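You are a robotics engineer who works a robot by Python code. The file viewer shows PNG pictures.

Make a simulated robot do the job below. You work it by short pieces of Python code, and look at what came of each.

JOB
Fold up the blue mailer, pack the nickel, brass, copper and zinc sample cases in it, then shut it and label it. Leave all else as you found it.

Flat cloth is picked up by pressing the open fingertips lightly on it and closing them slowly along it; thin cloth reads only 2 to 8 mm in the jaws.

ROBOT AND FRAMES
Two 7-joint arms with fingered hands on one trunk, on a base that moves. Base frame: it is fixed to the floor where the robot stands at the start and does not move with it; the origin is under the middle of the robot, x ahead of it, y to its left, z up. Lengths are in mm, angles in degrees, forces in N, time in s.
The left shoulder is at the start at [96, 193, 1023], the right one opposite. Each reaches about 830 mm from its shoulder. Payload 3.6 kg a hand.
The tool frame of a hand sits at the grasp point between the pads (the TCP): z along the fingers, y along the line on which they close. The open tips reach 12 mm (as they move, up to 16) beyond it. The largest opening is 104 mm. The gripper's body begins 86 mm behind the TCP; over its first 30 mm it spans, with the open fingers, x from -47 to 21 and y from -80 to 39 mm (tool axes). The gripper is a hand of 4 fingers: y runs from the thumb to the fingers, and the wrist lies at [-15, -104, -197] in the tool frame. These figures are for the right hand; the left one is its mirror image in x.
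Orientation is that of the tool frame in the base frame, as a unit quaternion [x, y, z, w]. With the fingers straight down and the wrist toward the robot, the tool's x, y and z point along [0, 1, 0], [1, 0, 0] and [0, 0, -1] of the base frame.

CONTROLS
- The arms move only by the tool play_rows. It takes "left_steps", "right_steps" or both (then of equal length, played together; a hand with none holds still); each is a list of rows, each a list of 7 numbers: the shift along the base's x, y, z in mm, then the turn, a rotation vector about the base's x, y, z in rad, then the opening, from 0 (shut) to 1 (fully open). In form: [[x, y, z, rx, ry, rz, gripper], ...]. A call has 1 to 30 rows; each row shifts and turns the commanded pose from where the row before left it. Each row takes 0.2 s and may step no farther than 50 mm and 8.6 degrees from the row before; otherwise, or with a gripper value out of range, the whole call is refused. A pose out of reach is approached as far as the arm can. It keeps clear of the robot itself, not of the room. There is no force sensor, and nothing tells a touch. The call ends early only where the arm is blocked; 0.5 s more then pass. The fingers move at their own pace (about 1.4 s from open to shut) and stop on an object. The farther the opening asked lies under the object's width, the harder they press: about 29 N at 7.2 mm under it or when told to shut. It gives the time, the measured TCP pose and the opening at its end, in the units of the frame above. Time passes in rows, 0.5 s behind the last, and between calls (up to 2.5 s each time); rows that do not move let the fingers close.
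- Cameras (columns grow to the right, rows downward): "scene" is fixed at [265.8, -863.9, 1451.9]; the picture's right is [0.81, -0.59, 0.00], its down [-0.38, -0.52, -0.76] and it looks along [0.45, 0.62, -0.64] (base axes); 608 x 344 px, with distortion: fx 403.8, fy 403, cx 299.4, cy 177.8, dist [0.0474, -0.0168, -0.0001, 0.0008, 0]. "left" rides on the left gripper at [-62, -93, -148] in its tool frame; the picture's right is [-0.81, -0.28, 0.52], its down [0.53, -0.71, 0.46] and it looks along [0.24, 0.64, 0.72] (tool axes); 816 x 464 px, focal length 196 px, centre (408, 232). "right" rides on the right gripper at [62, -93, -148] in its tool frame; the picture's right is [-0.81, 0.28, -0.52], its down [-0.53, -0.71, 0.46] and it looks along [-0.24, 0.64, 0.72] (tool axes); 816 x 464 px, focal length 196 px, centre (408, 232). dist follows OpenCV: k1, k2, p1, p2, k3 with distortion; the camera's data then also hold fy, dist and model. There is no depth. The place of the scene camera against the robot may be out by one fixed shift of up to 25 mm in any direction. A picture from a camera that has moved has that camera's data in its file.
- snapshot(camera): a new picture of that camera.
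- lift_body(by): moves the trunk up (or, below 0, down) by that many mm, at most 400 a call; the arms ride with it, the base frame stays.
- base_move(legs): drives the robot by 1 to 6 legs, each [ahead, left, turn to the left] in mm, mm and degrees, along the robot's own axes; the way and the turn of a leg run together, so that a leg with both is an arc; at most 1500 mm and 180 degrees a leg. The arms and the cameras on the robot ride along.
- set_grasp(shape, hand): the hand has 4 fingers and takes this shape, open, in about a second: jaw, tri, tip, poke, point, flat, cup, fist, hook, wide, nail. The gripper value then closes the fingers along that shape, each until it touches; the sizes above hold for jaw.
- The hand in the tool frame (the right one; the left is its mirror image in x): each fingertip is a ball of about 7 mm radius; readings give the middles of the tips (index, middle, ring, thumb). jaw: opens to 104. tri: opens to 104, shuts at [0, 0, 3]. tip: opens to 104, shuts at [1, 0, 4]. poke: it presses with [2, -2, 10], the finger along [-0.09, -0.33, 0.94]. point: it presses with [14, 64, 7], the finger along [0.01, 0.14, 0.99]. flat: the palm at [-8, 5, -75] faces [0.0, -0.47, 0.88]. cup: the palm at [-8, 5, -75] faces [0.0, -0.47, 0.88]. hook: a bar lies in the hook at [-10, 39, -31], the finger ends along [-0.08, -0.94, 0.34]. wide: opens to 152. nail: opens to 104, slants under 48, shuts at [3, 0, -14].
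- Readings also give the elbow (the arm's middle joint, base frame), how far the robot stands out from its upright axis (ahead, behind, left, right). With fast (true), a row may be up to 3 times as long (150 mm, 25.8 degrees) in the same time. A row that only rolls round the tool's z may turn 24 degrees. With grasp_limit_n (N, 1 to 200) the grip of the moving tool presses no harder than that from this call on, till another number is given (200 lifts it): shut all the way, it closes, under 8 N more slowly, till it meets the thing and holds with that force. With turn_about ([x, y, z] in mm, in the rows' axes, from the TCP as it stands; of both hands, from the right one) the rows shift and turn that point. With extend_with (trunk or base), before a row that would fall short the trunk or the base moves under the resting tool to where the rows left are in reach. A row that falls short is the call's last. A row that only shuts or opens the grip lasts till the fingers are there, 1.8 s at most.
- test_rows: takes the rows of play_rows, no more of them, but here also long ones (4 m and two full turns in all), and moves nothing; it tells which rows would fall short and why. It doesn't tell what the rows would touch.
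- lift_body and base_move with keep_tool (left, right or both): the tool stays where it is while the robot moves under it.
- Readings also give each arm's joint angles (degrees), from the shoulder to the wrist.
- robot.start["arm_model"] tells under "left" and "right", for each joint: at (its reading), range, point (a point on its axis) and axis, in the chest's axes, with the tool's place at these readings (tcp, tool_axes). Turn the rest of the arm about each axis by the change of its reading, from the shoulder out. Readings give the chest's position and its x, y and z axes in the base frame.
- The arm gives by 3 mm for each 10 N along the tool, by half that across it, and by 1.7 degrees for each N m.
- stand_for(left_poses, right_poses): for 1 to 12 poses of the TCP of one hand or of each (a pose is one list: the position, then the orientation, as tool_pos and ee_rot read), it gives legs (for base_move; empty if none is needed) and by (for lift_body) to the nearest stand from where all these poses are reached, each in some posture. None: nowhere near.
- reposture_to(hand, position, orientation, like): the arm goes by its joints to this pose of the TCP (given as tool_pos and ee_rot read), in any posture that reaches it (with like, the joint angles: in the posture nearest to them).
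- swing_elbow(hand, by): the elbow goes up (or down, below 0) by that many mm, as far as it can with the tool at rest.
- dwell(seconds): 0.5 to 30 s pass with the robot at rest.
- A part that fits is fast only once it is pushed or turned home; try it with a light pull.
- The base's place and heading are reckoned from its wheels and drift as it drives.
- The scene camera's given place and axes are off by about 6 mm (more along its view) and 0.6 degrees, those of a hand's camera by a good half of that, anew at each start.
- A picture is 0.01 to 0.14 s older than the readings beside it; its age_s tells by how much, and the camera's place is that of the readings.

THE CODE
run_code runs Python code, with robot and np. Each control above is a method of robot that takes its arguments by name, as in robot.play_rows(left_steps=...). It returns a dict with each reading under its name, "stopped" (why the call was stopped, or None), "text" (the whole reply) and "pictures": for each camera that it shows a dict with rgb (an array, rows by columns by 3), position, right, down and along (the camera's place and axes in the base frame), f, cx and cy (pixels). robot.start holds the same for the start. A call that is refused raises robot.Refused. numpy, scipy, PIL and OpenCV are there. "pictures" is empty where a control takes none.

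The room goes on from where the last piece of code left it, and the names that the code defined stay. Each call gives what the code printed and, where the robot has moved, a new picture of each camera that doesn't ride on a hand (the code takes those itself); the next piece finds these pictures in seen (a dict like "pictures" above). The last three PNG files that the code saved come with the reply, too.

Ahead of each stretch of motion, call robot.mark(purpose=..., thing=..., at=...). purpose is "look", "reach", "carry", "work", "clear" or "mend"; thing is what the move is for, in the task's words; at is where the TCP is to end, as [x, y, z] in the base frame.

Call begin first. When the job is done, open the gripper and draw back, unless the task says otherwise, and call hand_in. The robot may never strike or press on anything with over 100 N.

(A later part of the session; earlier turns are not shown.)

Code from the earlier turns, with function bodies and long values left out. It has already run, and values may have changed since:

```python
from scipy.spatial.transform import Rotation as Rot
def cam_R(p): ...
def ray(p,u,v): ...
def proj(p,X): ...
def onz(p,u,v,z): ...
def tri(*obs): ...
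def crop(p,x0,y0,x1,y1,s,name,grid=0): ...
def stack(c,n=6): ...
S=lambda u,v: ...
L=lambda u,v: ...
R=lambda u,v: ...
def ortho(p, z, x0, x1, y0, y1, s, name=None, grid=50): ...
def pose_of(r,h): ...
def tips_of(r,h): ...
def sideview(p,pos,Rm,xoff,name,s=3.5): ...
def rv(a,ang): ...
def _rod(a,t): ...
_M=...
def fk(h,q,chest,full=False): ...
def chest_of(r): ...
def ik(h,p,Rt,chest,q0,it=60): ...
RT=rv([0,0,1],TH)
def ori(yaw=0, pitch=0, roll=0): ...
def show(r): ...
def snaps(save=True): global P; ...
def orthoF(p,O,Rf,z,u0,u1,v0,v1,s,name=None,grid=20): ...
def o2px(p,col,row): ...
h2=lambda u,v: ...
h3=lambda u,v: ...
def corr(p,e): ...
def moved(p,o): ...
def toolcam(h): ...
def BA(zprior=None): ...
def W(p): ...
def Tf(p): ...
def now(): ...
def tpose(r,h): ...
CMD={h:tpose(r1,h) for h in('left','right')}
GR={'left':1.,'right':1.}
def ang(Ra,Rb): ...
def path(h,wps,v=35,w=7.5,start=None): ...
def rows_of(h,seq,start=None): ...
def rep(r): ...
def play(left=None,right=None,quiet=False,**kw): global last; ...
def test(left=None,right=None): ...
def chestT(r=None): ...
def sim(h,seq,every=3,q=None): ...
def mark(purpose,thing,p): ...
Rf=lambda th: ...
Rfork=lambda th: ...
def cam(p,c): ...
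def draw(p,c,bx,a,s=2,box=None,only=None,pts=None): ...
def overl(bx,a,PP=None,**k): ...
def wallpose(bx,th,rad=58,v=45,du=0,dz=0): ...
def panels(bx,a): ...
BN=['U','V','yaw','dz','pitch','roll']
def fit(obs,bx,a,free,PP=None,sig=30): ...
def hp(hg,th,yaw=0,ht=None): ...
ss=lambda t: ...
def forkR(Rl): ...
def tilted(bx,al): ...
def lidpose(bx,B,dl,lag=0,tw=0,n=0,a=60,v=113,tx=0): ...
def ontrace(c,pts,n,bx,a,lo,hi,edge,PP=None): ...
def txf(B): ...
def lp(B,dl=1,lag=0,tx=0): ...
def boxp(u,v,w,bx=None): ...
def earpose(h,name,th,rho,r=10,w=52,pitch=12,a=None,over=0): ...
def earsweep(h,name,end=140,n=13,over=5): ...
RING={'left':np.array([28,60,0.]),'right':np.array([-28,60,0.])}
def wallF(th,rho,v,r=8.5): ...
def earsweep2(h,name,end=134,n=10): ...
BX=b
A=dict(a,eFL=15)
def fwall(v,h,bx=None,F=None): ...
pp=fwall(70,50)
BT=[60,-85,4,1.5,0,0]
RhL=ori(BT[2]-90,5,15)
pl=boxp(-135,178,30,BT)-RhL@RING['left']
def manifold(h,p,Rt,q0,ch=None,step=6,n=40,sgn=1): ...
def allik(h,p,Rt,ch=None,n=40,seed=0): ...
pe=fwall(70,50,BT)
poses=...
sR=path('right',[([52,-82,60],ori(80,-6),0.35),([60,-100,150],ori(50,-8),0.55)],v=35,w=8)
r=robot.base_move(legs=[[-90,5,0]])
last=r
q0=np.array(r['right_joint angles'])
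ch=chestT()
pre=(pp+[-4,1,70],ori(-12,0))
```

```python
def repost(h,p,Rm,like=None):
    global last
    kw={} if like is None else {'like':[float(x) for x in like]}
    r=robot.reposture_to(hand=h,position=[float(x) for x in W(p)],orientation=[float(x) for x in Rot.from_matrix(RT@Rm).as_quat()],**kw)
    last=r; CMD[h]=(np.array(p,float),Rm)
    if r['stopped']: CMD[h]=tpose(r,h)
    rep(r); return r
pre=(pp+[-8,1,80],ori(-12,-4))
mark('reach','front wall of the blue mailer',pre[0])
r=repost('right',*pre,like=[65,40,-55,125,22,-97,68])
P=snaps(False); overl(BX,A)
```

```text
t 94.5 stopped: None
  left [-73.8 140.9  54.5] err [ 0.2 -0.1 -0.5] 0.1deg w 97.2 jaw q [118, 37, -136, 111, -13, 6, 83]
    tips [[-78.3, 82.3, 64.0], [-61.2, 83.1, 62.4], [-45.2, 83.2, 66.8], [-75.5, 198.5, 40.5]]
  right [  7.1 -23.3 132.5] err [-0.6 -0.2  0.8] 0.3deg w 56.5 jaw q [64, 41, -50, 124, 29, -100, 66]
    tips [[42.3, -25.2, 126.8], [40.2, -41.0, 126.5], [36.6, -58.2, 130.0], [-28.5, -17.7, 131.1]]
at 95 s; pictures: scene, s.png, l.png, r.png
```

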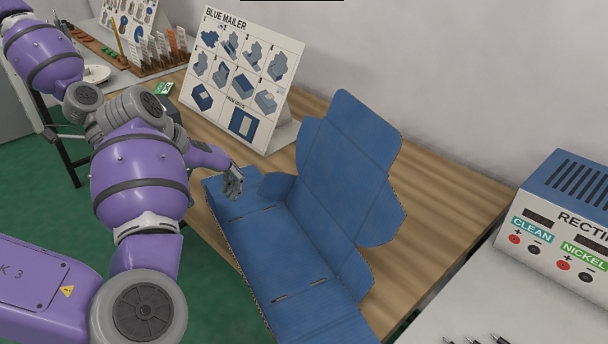

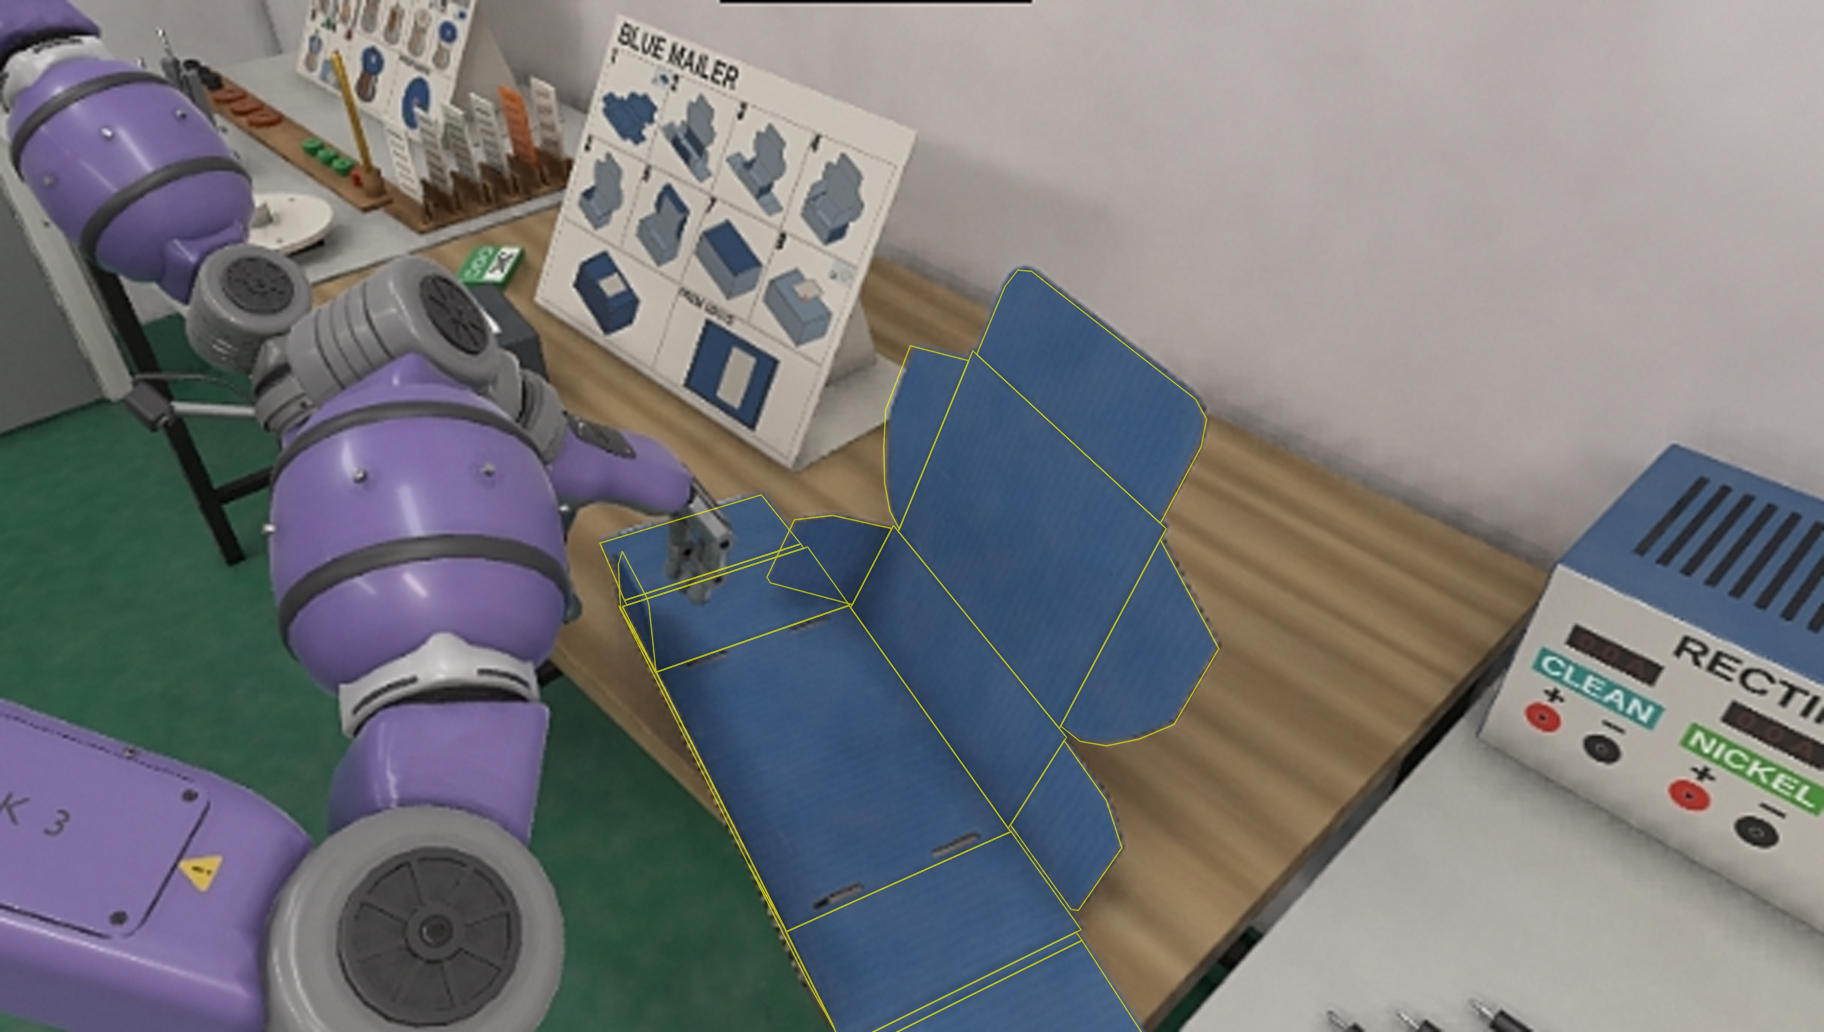

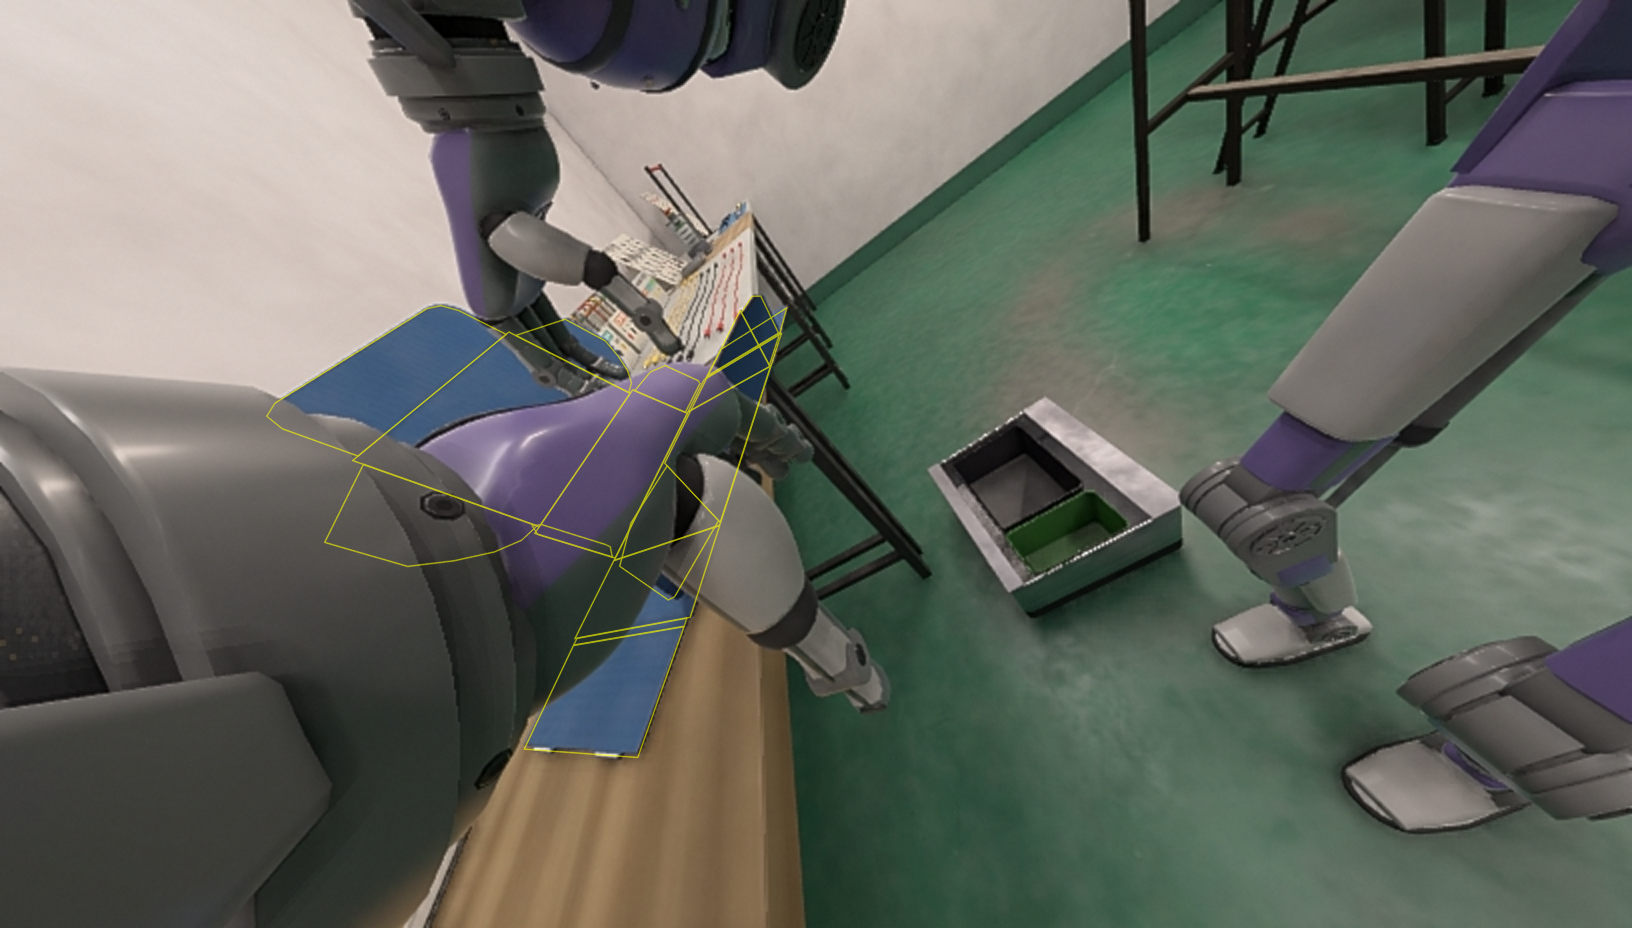

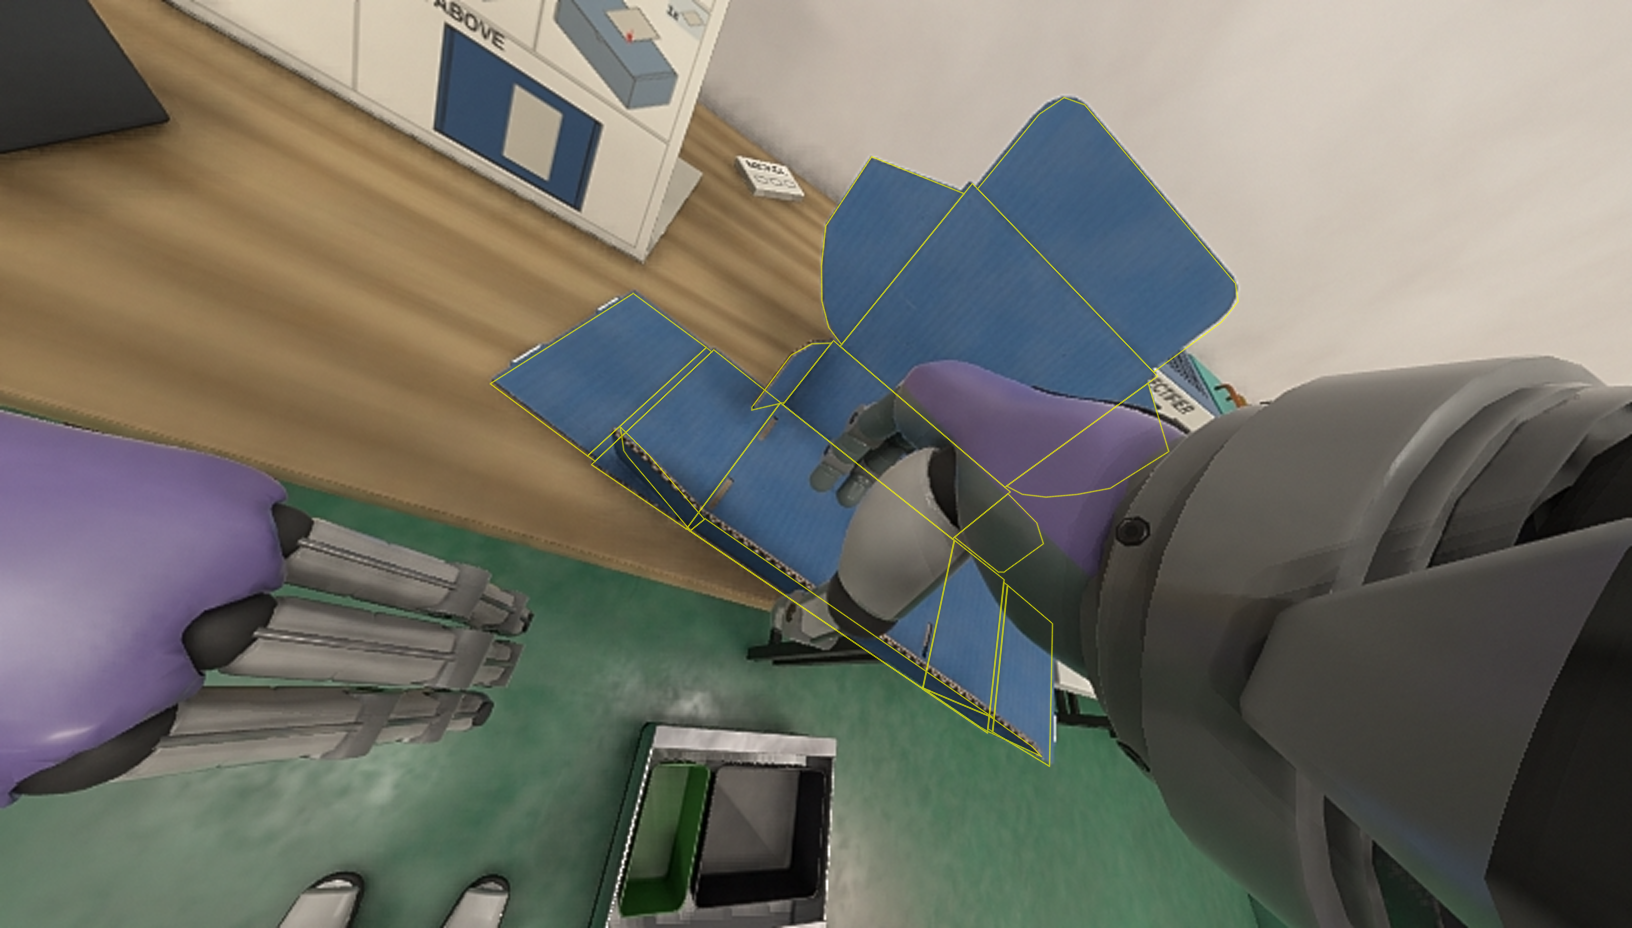

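```python
P4=P; GR['right']=0.55
sR=path('right',[(pp+[-4,1,35],ori(-17,2),0.45),(pp,ori(-17,4),0.25,3),(pp,None,0.,1)],v=28)
sL=path('left',[(pl+[0,5,12],RhL,1.,6)])
mark('reach','front wall of the blue mailer',pp)
r=play(right=sR,left=sL,grasp_limit_n=20)
r=play(right=[sR[-1]],quiet=True)
pe=fwall(70,50,BT)
sR=path('right',[(pe,ori(10,4),0.,8)])
mark('mend','blue mailer: pull it straight',pe)
r=play(right=sR)
P=snaps(False); overl(BT,A)
```

```text
t 96.2 stopped: None
  left [-119.8  144.9   30.1] err [-1.6 -0.4  0.5] 0.3deg w 97.2 jaw q [117, 32, -144, 128, -13, -30, 74]
    tips [[-121.2, 85.4, 31.0], [-104.3, 87.3, 33.9], [-90.0, 87.7, 42.2], [-123.2, 203.7, 23.2]]
  right [ 15.4 -24.5  52.1] err [-0.2 -0.4  0.4] 0.2deg w 21.5 jaw q [54, 39, -56, 119, 8, -90, 74]
    tips [[30.6, -22.8, 48.6], [27.7, -39.8, 49.3], [21.8, -55.4, 53.8], [-2.7, -17.8, 47.9]]
  text: ["left joints allow a turn about the tool's z of: [20.0, -150.0]", "right joints allow a turn about the tool's z of: [30.0, -250.0]"]
t 98.9 stopped: None
  left [-119.4  145.    30.3] err [-1.3 -0.2  0.7] 0.2deg w 97.2 jaw q [117, 32, -144, 128, -13, -30, 74]
    tips [[-120.8, 85.5, 31.2], [-103.9, 87.5, 34.1], [-89.6, 87.9, 42.5], [-122.9, 203.8, 23.4]]
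  right [-33.6 -21.8  52.8] err [-0.9 -0.5  1.1] 0.4deg w 0.0 jaw q [52, 54, -60, 129, 16, -68, 60]
    tips [[-29.0, -16.8, 48.9], [-29.4, -32.1, 51.2], [-30.8, -48.4, 54.5], [-42.8, -22.2, 49.7]]
  text: ["right joints allow a turn about the tool's z of: [100.0, -240.0]"]
at 99 s; pictures: scene, s.png, l.png, r.png
```

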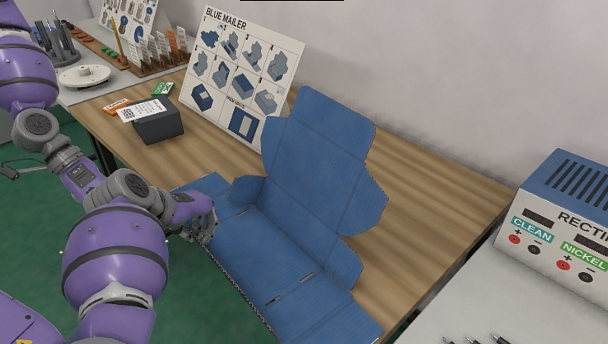

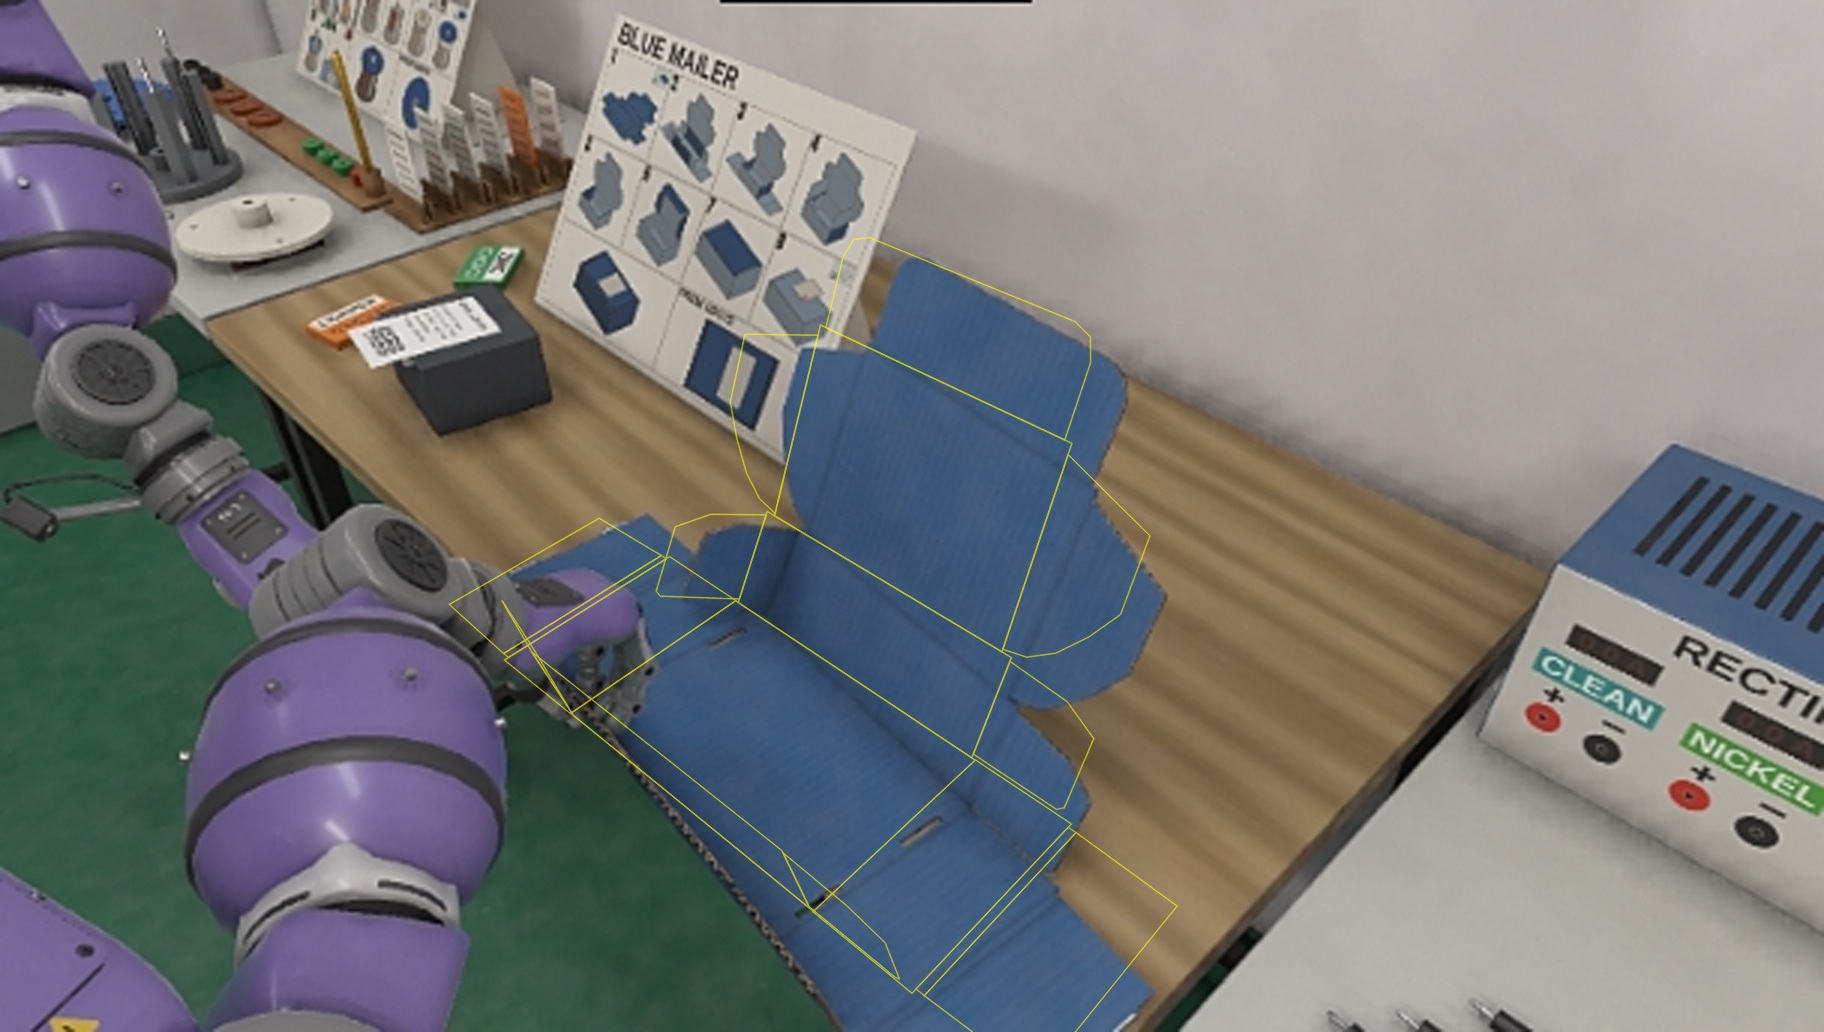

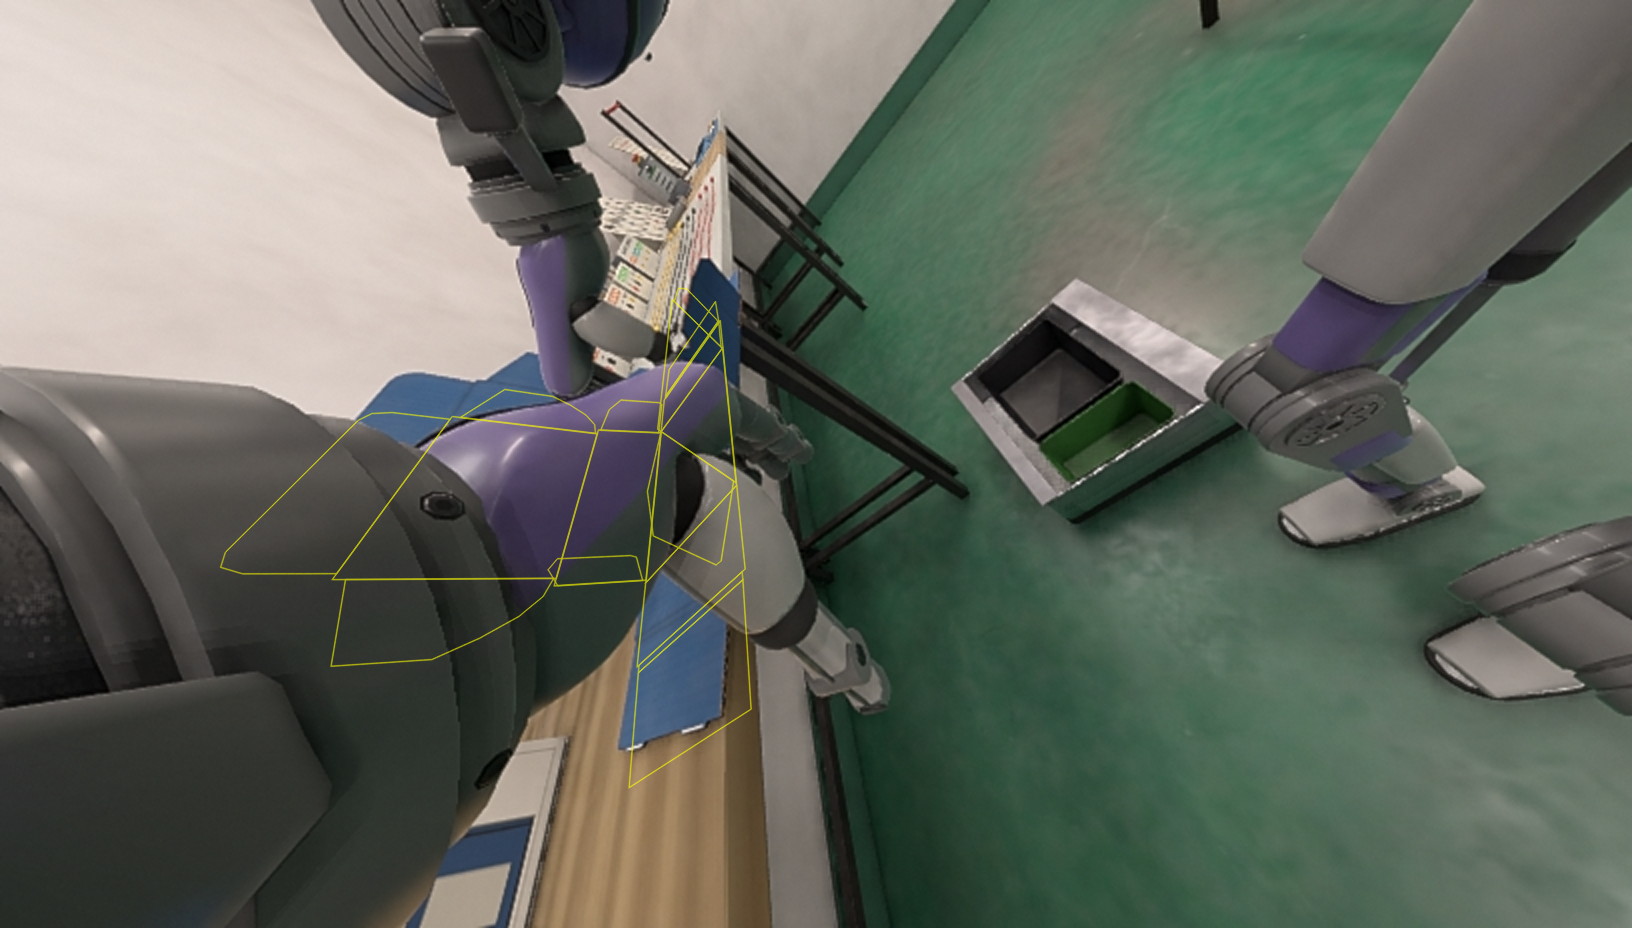

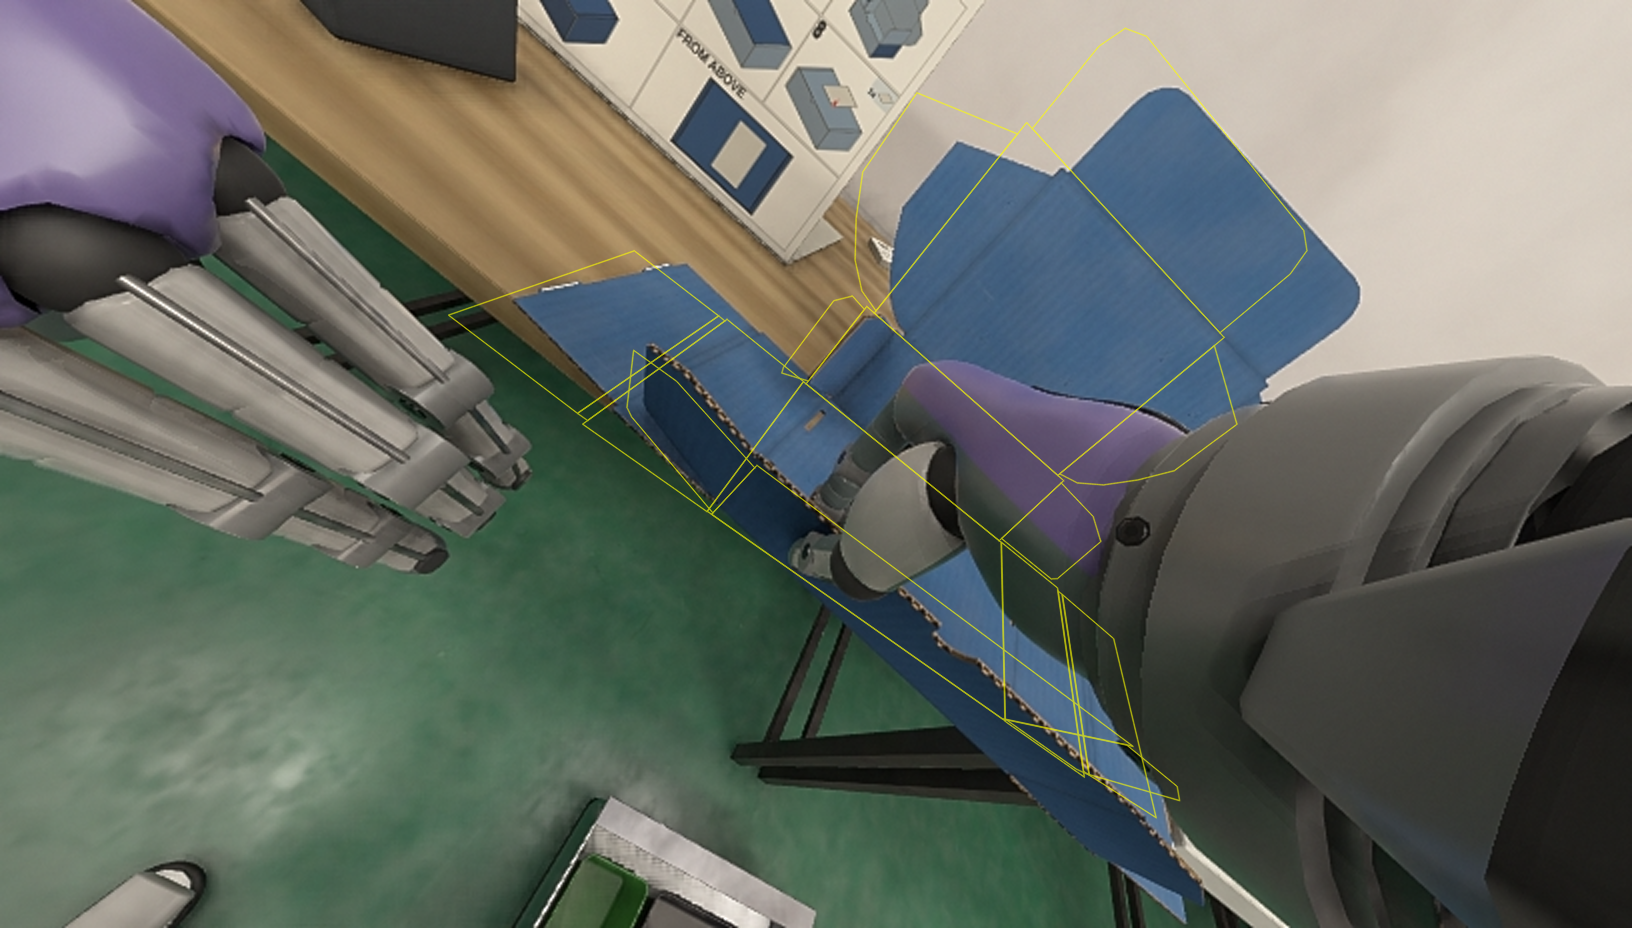

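```python
obs=[('scene','base',(-40.2,-111.5),(816,903)),('scene','base',(40.2,-111.5),(921,831)),('scene','base',(40.2,111.5),(728,638)),('scene','eBR',3,(1090,800)),('scene','wR',5,(1165,597)),('scene','iL',2,(650,516)),
     ('right','iL',1,(514,297)),('right','iL',2,(685,265)),('right','wL',5,(958,143)),('right','eFL',3,(650,347)),('left','iL',1,(722,717)),('left','iL',2,(620,749))]
b,a=fit(obs,[55,-95,-4,1.5,0,0],A,BN[:3]+['B','lid','F','eFL'])
BX,A=b,a
print(boxp(-70,276,0),boxp(-77,-117,0))
```

```text
fit [47.4, -98.8, -5.0, 1.5, 0.0, 0.0] {'F': 67.0, 'B': 58.9, 'lid': 7.7, 'oL': -0.0, 'wL': 0, 'eBL': 74.2, 'eFL': 16.4} res [1.1, 0.6, 0.7, 1.2, 1.1, 1.0, 2.8, 0.4, 0.8, 0.1, 1.9, 3.0]
[  1.51584279 182.22951788   0.        ] [ -39.47491486 -208.68960136    0.        ]
at 99 s; pictures: none, as the robot has not moved
```

```python
sR=path('right',[(pe+[-2,4,0],ori(21,4),0.,3)])
mark('mend','blue mailer: pull it straight',sR[-1][0])
r=play(right=sR)
P=snaps(False); overl([66,-85,5],A)
```

```text
t 100.0 stopped: None
  left [-119.5  144.9   30.3] err [-1.3 -0.3  0.7] 0.2deg w 97.2 jaw q [117, 32, -144, 128, -13, -30, 74]
    tips [[-120.8, 85.4, 31.2], [-103.9, 87.4, 34.1], [-89.6, 87.8, 42.5], [-122.9, 203.7, 23.4]]
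  right [-35.4 -18.5  52. ] err [-0.7 -1.2  0.3] 0.4deg w 0.0 jaw q [54, 58, -61, 128, 23, -59, 49]
    tips [[-33.2, -11.0, 48.2], [-29.3, -27.4, 49.7], [-27.6, -44.1, 53.8], [-44.4, -20.6, 48.9]]
  text: ["right joints allow a turn about the tool's z of: [70.0, -230.0]"]
at 100 s; pictures: scene, s.png, l.png, r.png
```

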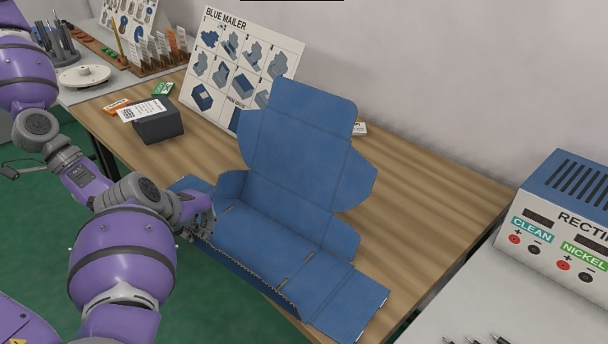

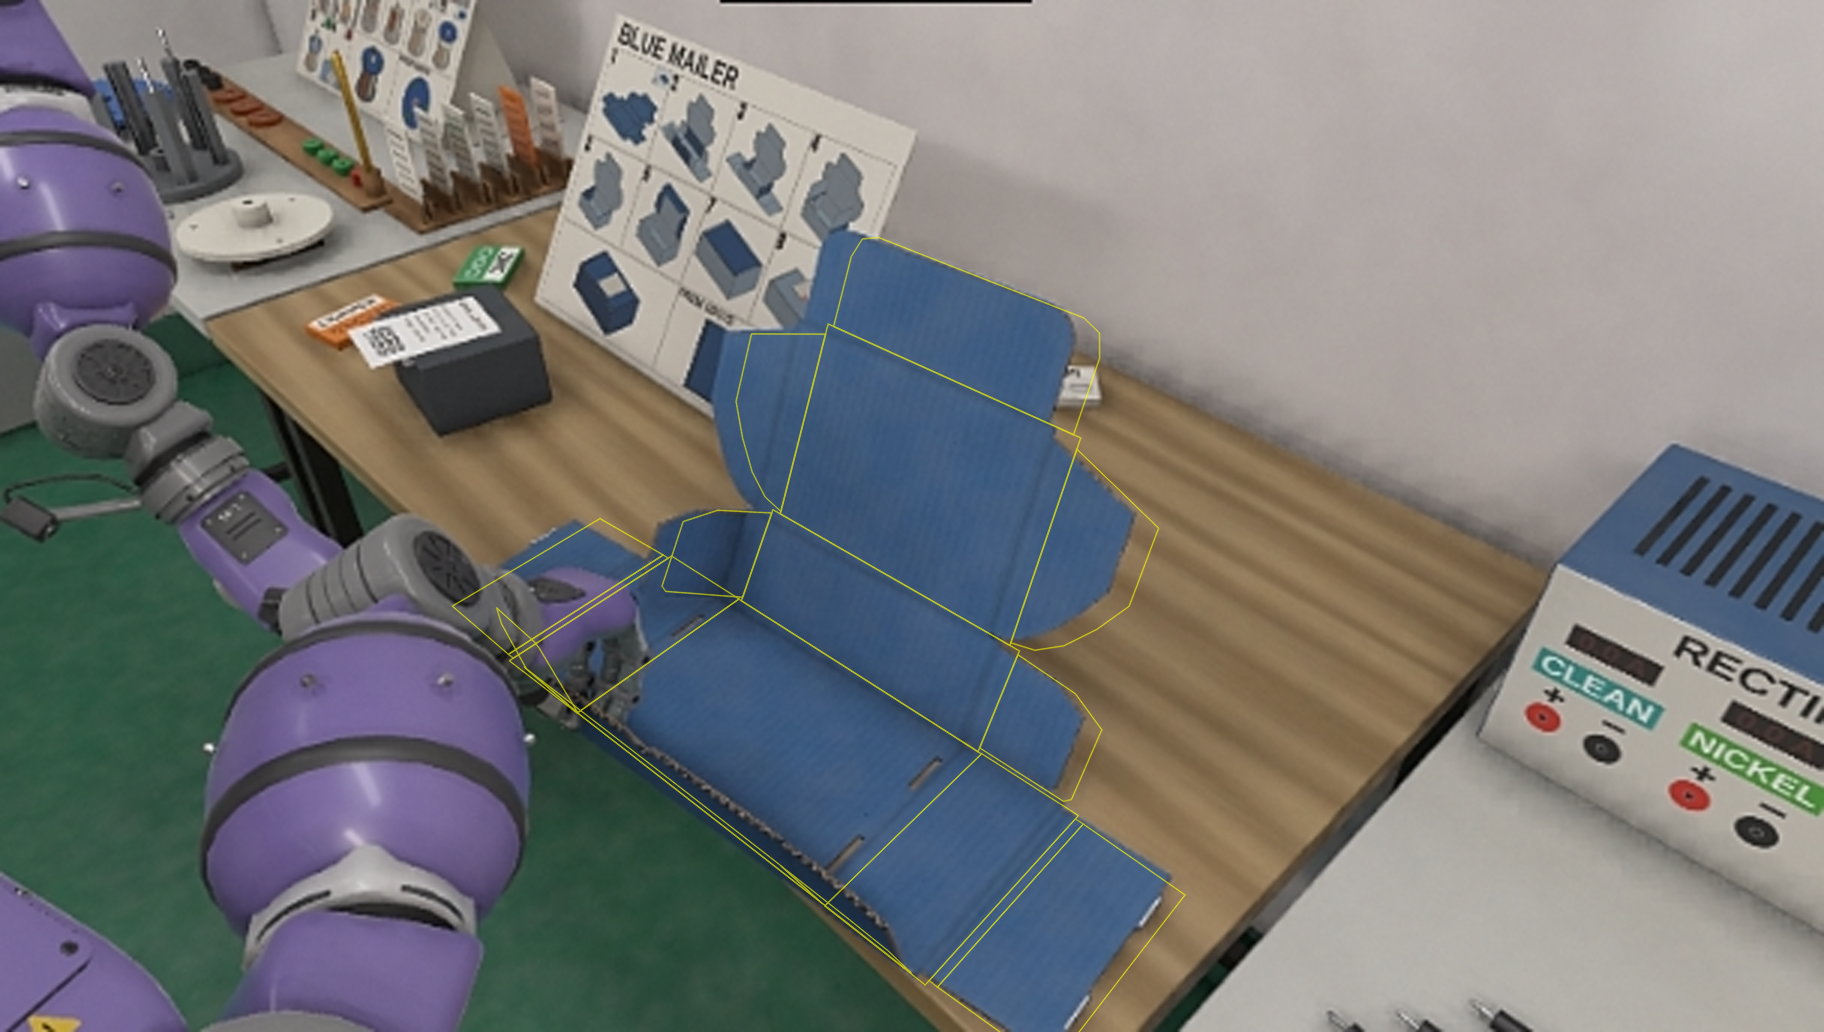

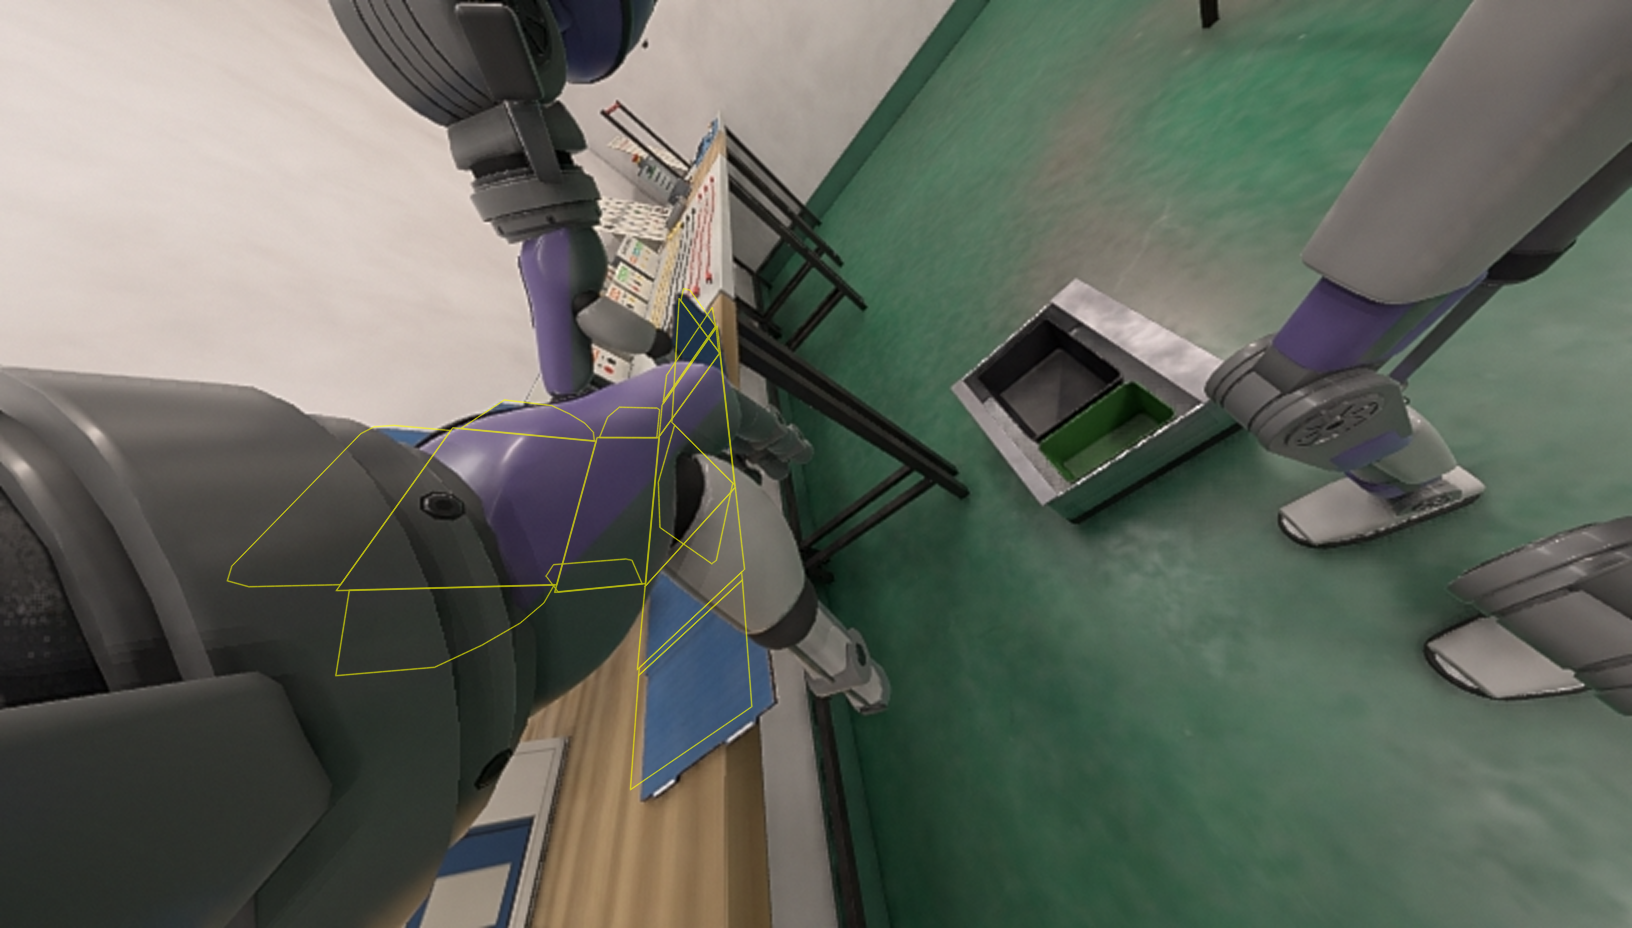

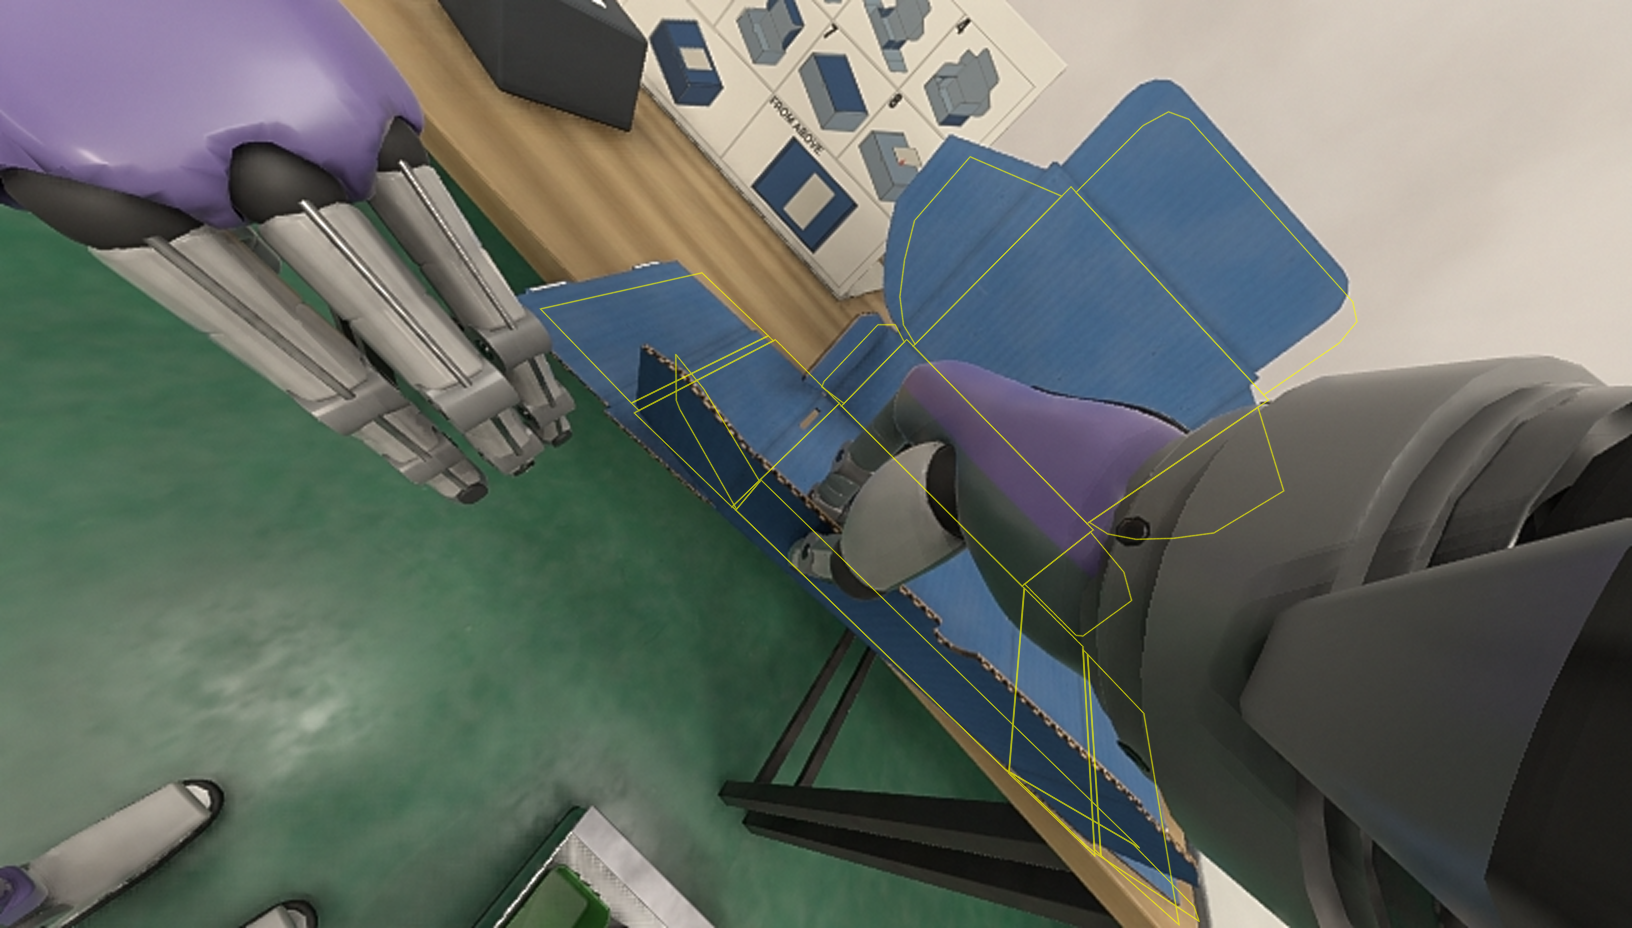

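```python
obs=[('scene','base',(-40.2,-111.5),(846,852)),('scene','base',(40.2,-111.5),(926,773)),('scene','base',(40.2,111.5),(689,626)),('scene','eBR',3,(1085,717)),('scene','wR',5,(1135,513)),('scene','iL',2,(575,520)),('scene','iR',2,(1171,877)),
     ('right','iL',2,(677,262)),('right','wL',5,(950,135)),('right','eFL',3,(644,346)),('left','iL',1,(776,701)),('left','iL',2,(641,799))]
BX,A=fit(obs,[58,-75,7,1.5,0,0],A,BN[:3]+['B','lid','F','eFL'])
print(boxp(-70,276,0),boxp(-77,-117,0))
def holdpose(h,uf,v,pitch=-25,dyaw=4,press=3.,g=1.):
    Rm=ori(BX[2]+dyaw,pitch); sx=1 if h=='right' else -1
    tip=np.array([-2.5*sx,8+51*g,3.5])
    return boxp(uf,v-2.5*sx,10.5-press)-Rm@tip,Rm
ph,Rm=holdpose('right',-5,-28)
print(ph,ph+Rm@[0,-60,2])
sR=path('right',[(CMD['right'][0]+[3,-3,0],ori(17,0),0.3,2),(ph+[-6,28,14],ori(BX[2]+5,-17),0.9,5),(ph+[0,2,9],Rm,1.,2),(ph,Rm,1.,2)])
Rb=rv([0,0,1],-BX[2])
for p,R_,g in sR: print((Rb@(p+R_@[0,-8-52*g,2]-boxp(0,0,0))).round(),(Rb@(p+R_@[-2.5,8+51*g,3.5]-boxp(0,0,0))).round())
test(right=sR)
```

```text
fit [58.0, -76.8, 7.6, 1.5, 0.0, 0.0] {'F': 84.9, 'B': 58.3, 'lid': 8.7, 'oL': -0.0, 'wL': 0, 'eBL': 74.2, 'eFL': 5.2} res [0.9, 0.4, 1.2, 0.5, 0.4, 1.6, 0.4, 1.4, 0.9, 2.3, 1.6, 2.0]
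[-47.88523909 187.51453247   0.        ] [  -2.84403032 -202.9586286     0.        ]
[   5.64890386 -115.70166529   35.6065547 ] [ -48.44678545 -126.80634239   59.15103483]
[-99.  67.  49.] [-67.  71.  49.]
[-105.   64.   50.] [-58.  69.  48.]
[-108.   56.   51.] [-49.  63.  46.]
[-109.   43.   54.] [-38.  50.  44.]
[-109.   25.   56.] [-27.  33.  40.]
[-110.    8.   60.] [-17.  15.  36.]
[-112.   -8.   64.] [-9. -1. 31.]
[-112.  -24.   66.] [ -6. -18.  24.]
[-112.  -34.   68.] [ -5. -29.  16.]
[-112.  -35.   64.] [ -5. -30.  13.]
[-112.  -35.   59.] [ -5. -30.   7.]
TEST: every row is in reach
right fingertips at the last pose, as now bent (base frame): [[468.0, -392.0, 830.0], [473.0, -408.0, 831.0], [476.0, -425.0, 837.0], [459.0, -401.0, 837.0]]
at 102 s; pictures: scene
```

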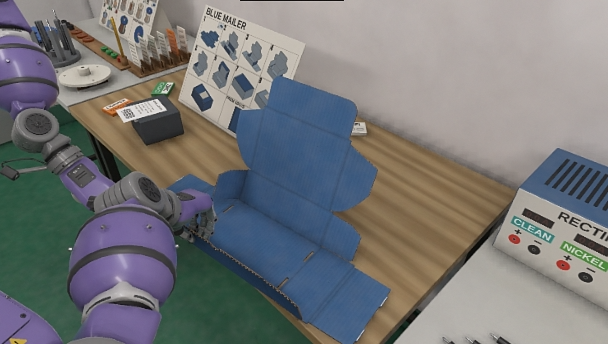

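```python
ph,Rm=holdpose('right',-6,-28,press=5.5)
sR=path('right',[(CMD['right'][0]+[0,-2,0],ori(17,0),0.3,2),(ph+[-11,28,16],ori(BX[2]+5,-17),0.9,5),(ph+[-3,2,11],Rm,1.,2),(ph,Rm,1.,2)])
RhL=ori(BX[2]-90,5,15)
pl=boxp(-102,177,28)-RhL@RING['left']
sL=path('left',[(pl,RhL,1.,11)])
mark('reach','base of the blue mailer',ph)
r=play(right=sR,left=sL)
P=snaps(False); overl(BX,dict(A,F=76.5,eFL=15))
```

```text
t 104.7 stopped: None
  left [-102.5  141.    16. ] err [-1.3  0.8  0.4] 0.3deg w 97.2 jaw q [106, 37, -132, 124, 1, -30, 55]
    tips [[-100.4, 81.5, 16.8], [-83.6, 84.5, 19.7], [-69.4, 85.7, 28.0], [-109.3, 199.6, 9.3]]
  right [   3.8 -114.4   36.7] err [-0.8  1.5  3.6] 0.7deg w 93.3 jaw q [70, 52, -61, 99, 58, -76, 29]
    tips [[50.4, -98.1, 11.1], [49.6, -116.1, 12.1], [61.3, -130.0, 11.3], [-48.9, -124.7, 59.7]]
  text: ["left joints allow a turn about the tool's z of: [30.0, -150.0]", "right joints allow a turn about the tool's z of: [140.0, -100.0]"]
at 105 s; pictures: scene, s.png, l.png, r.png
```

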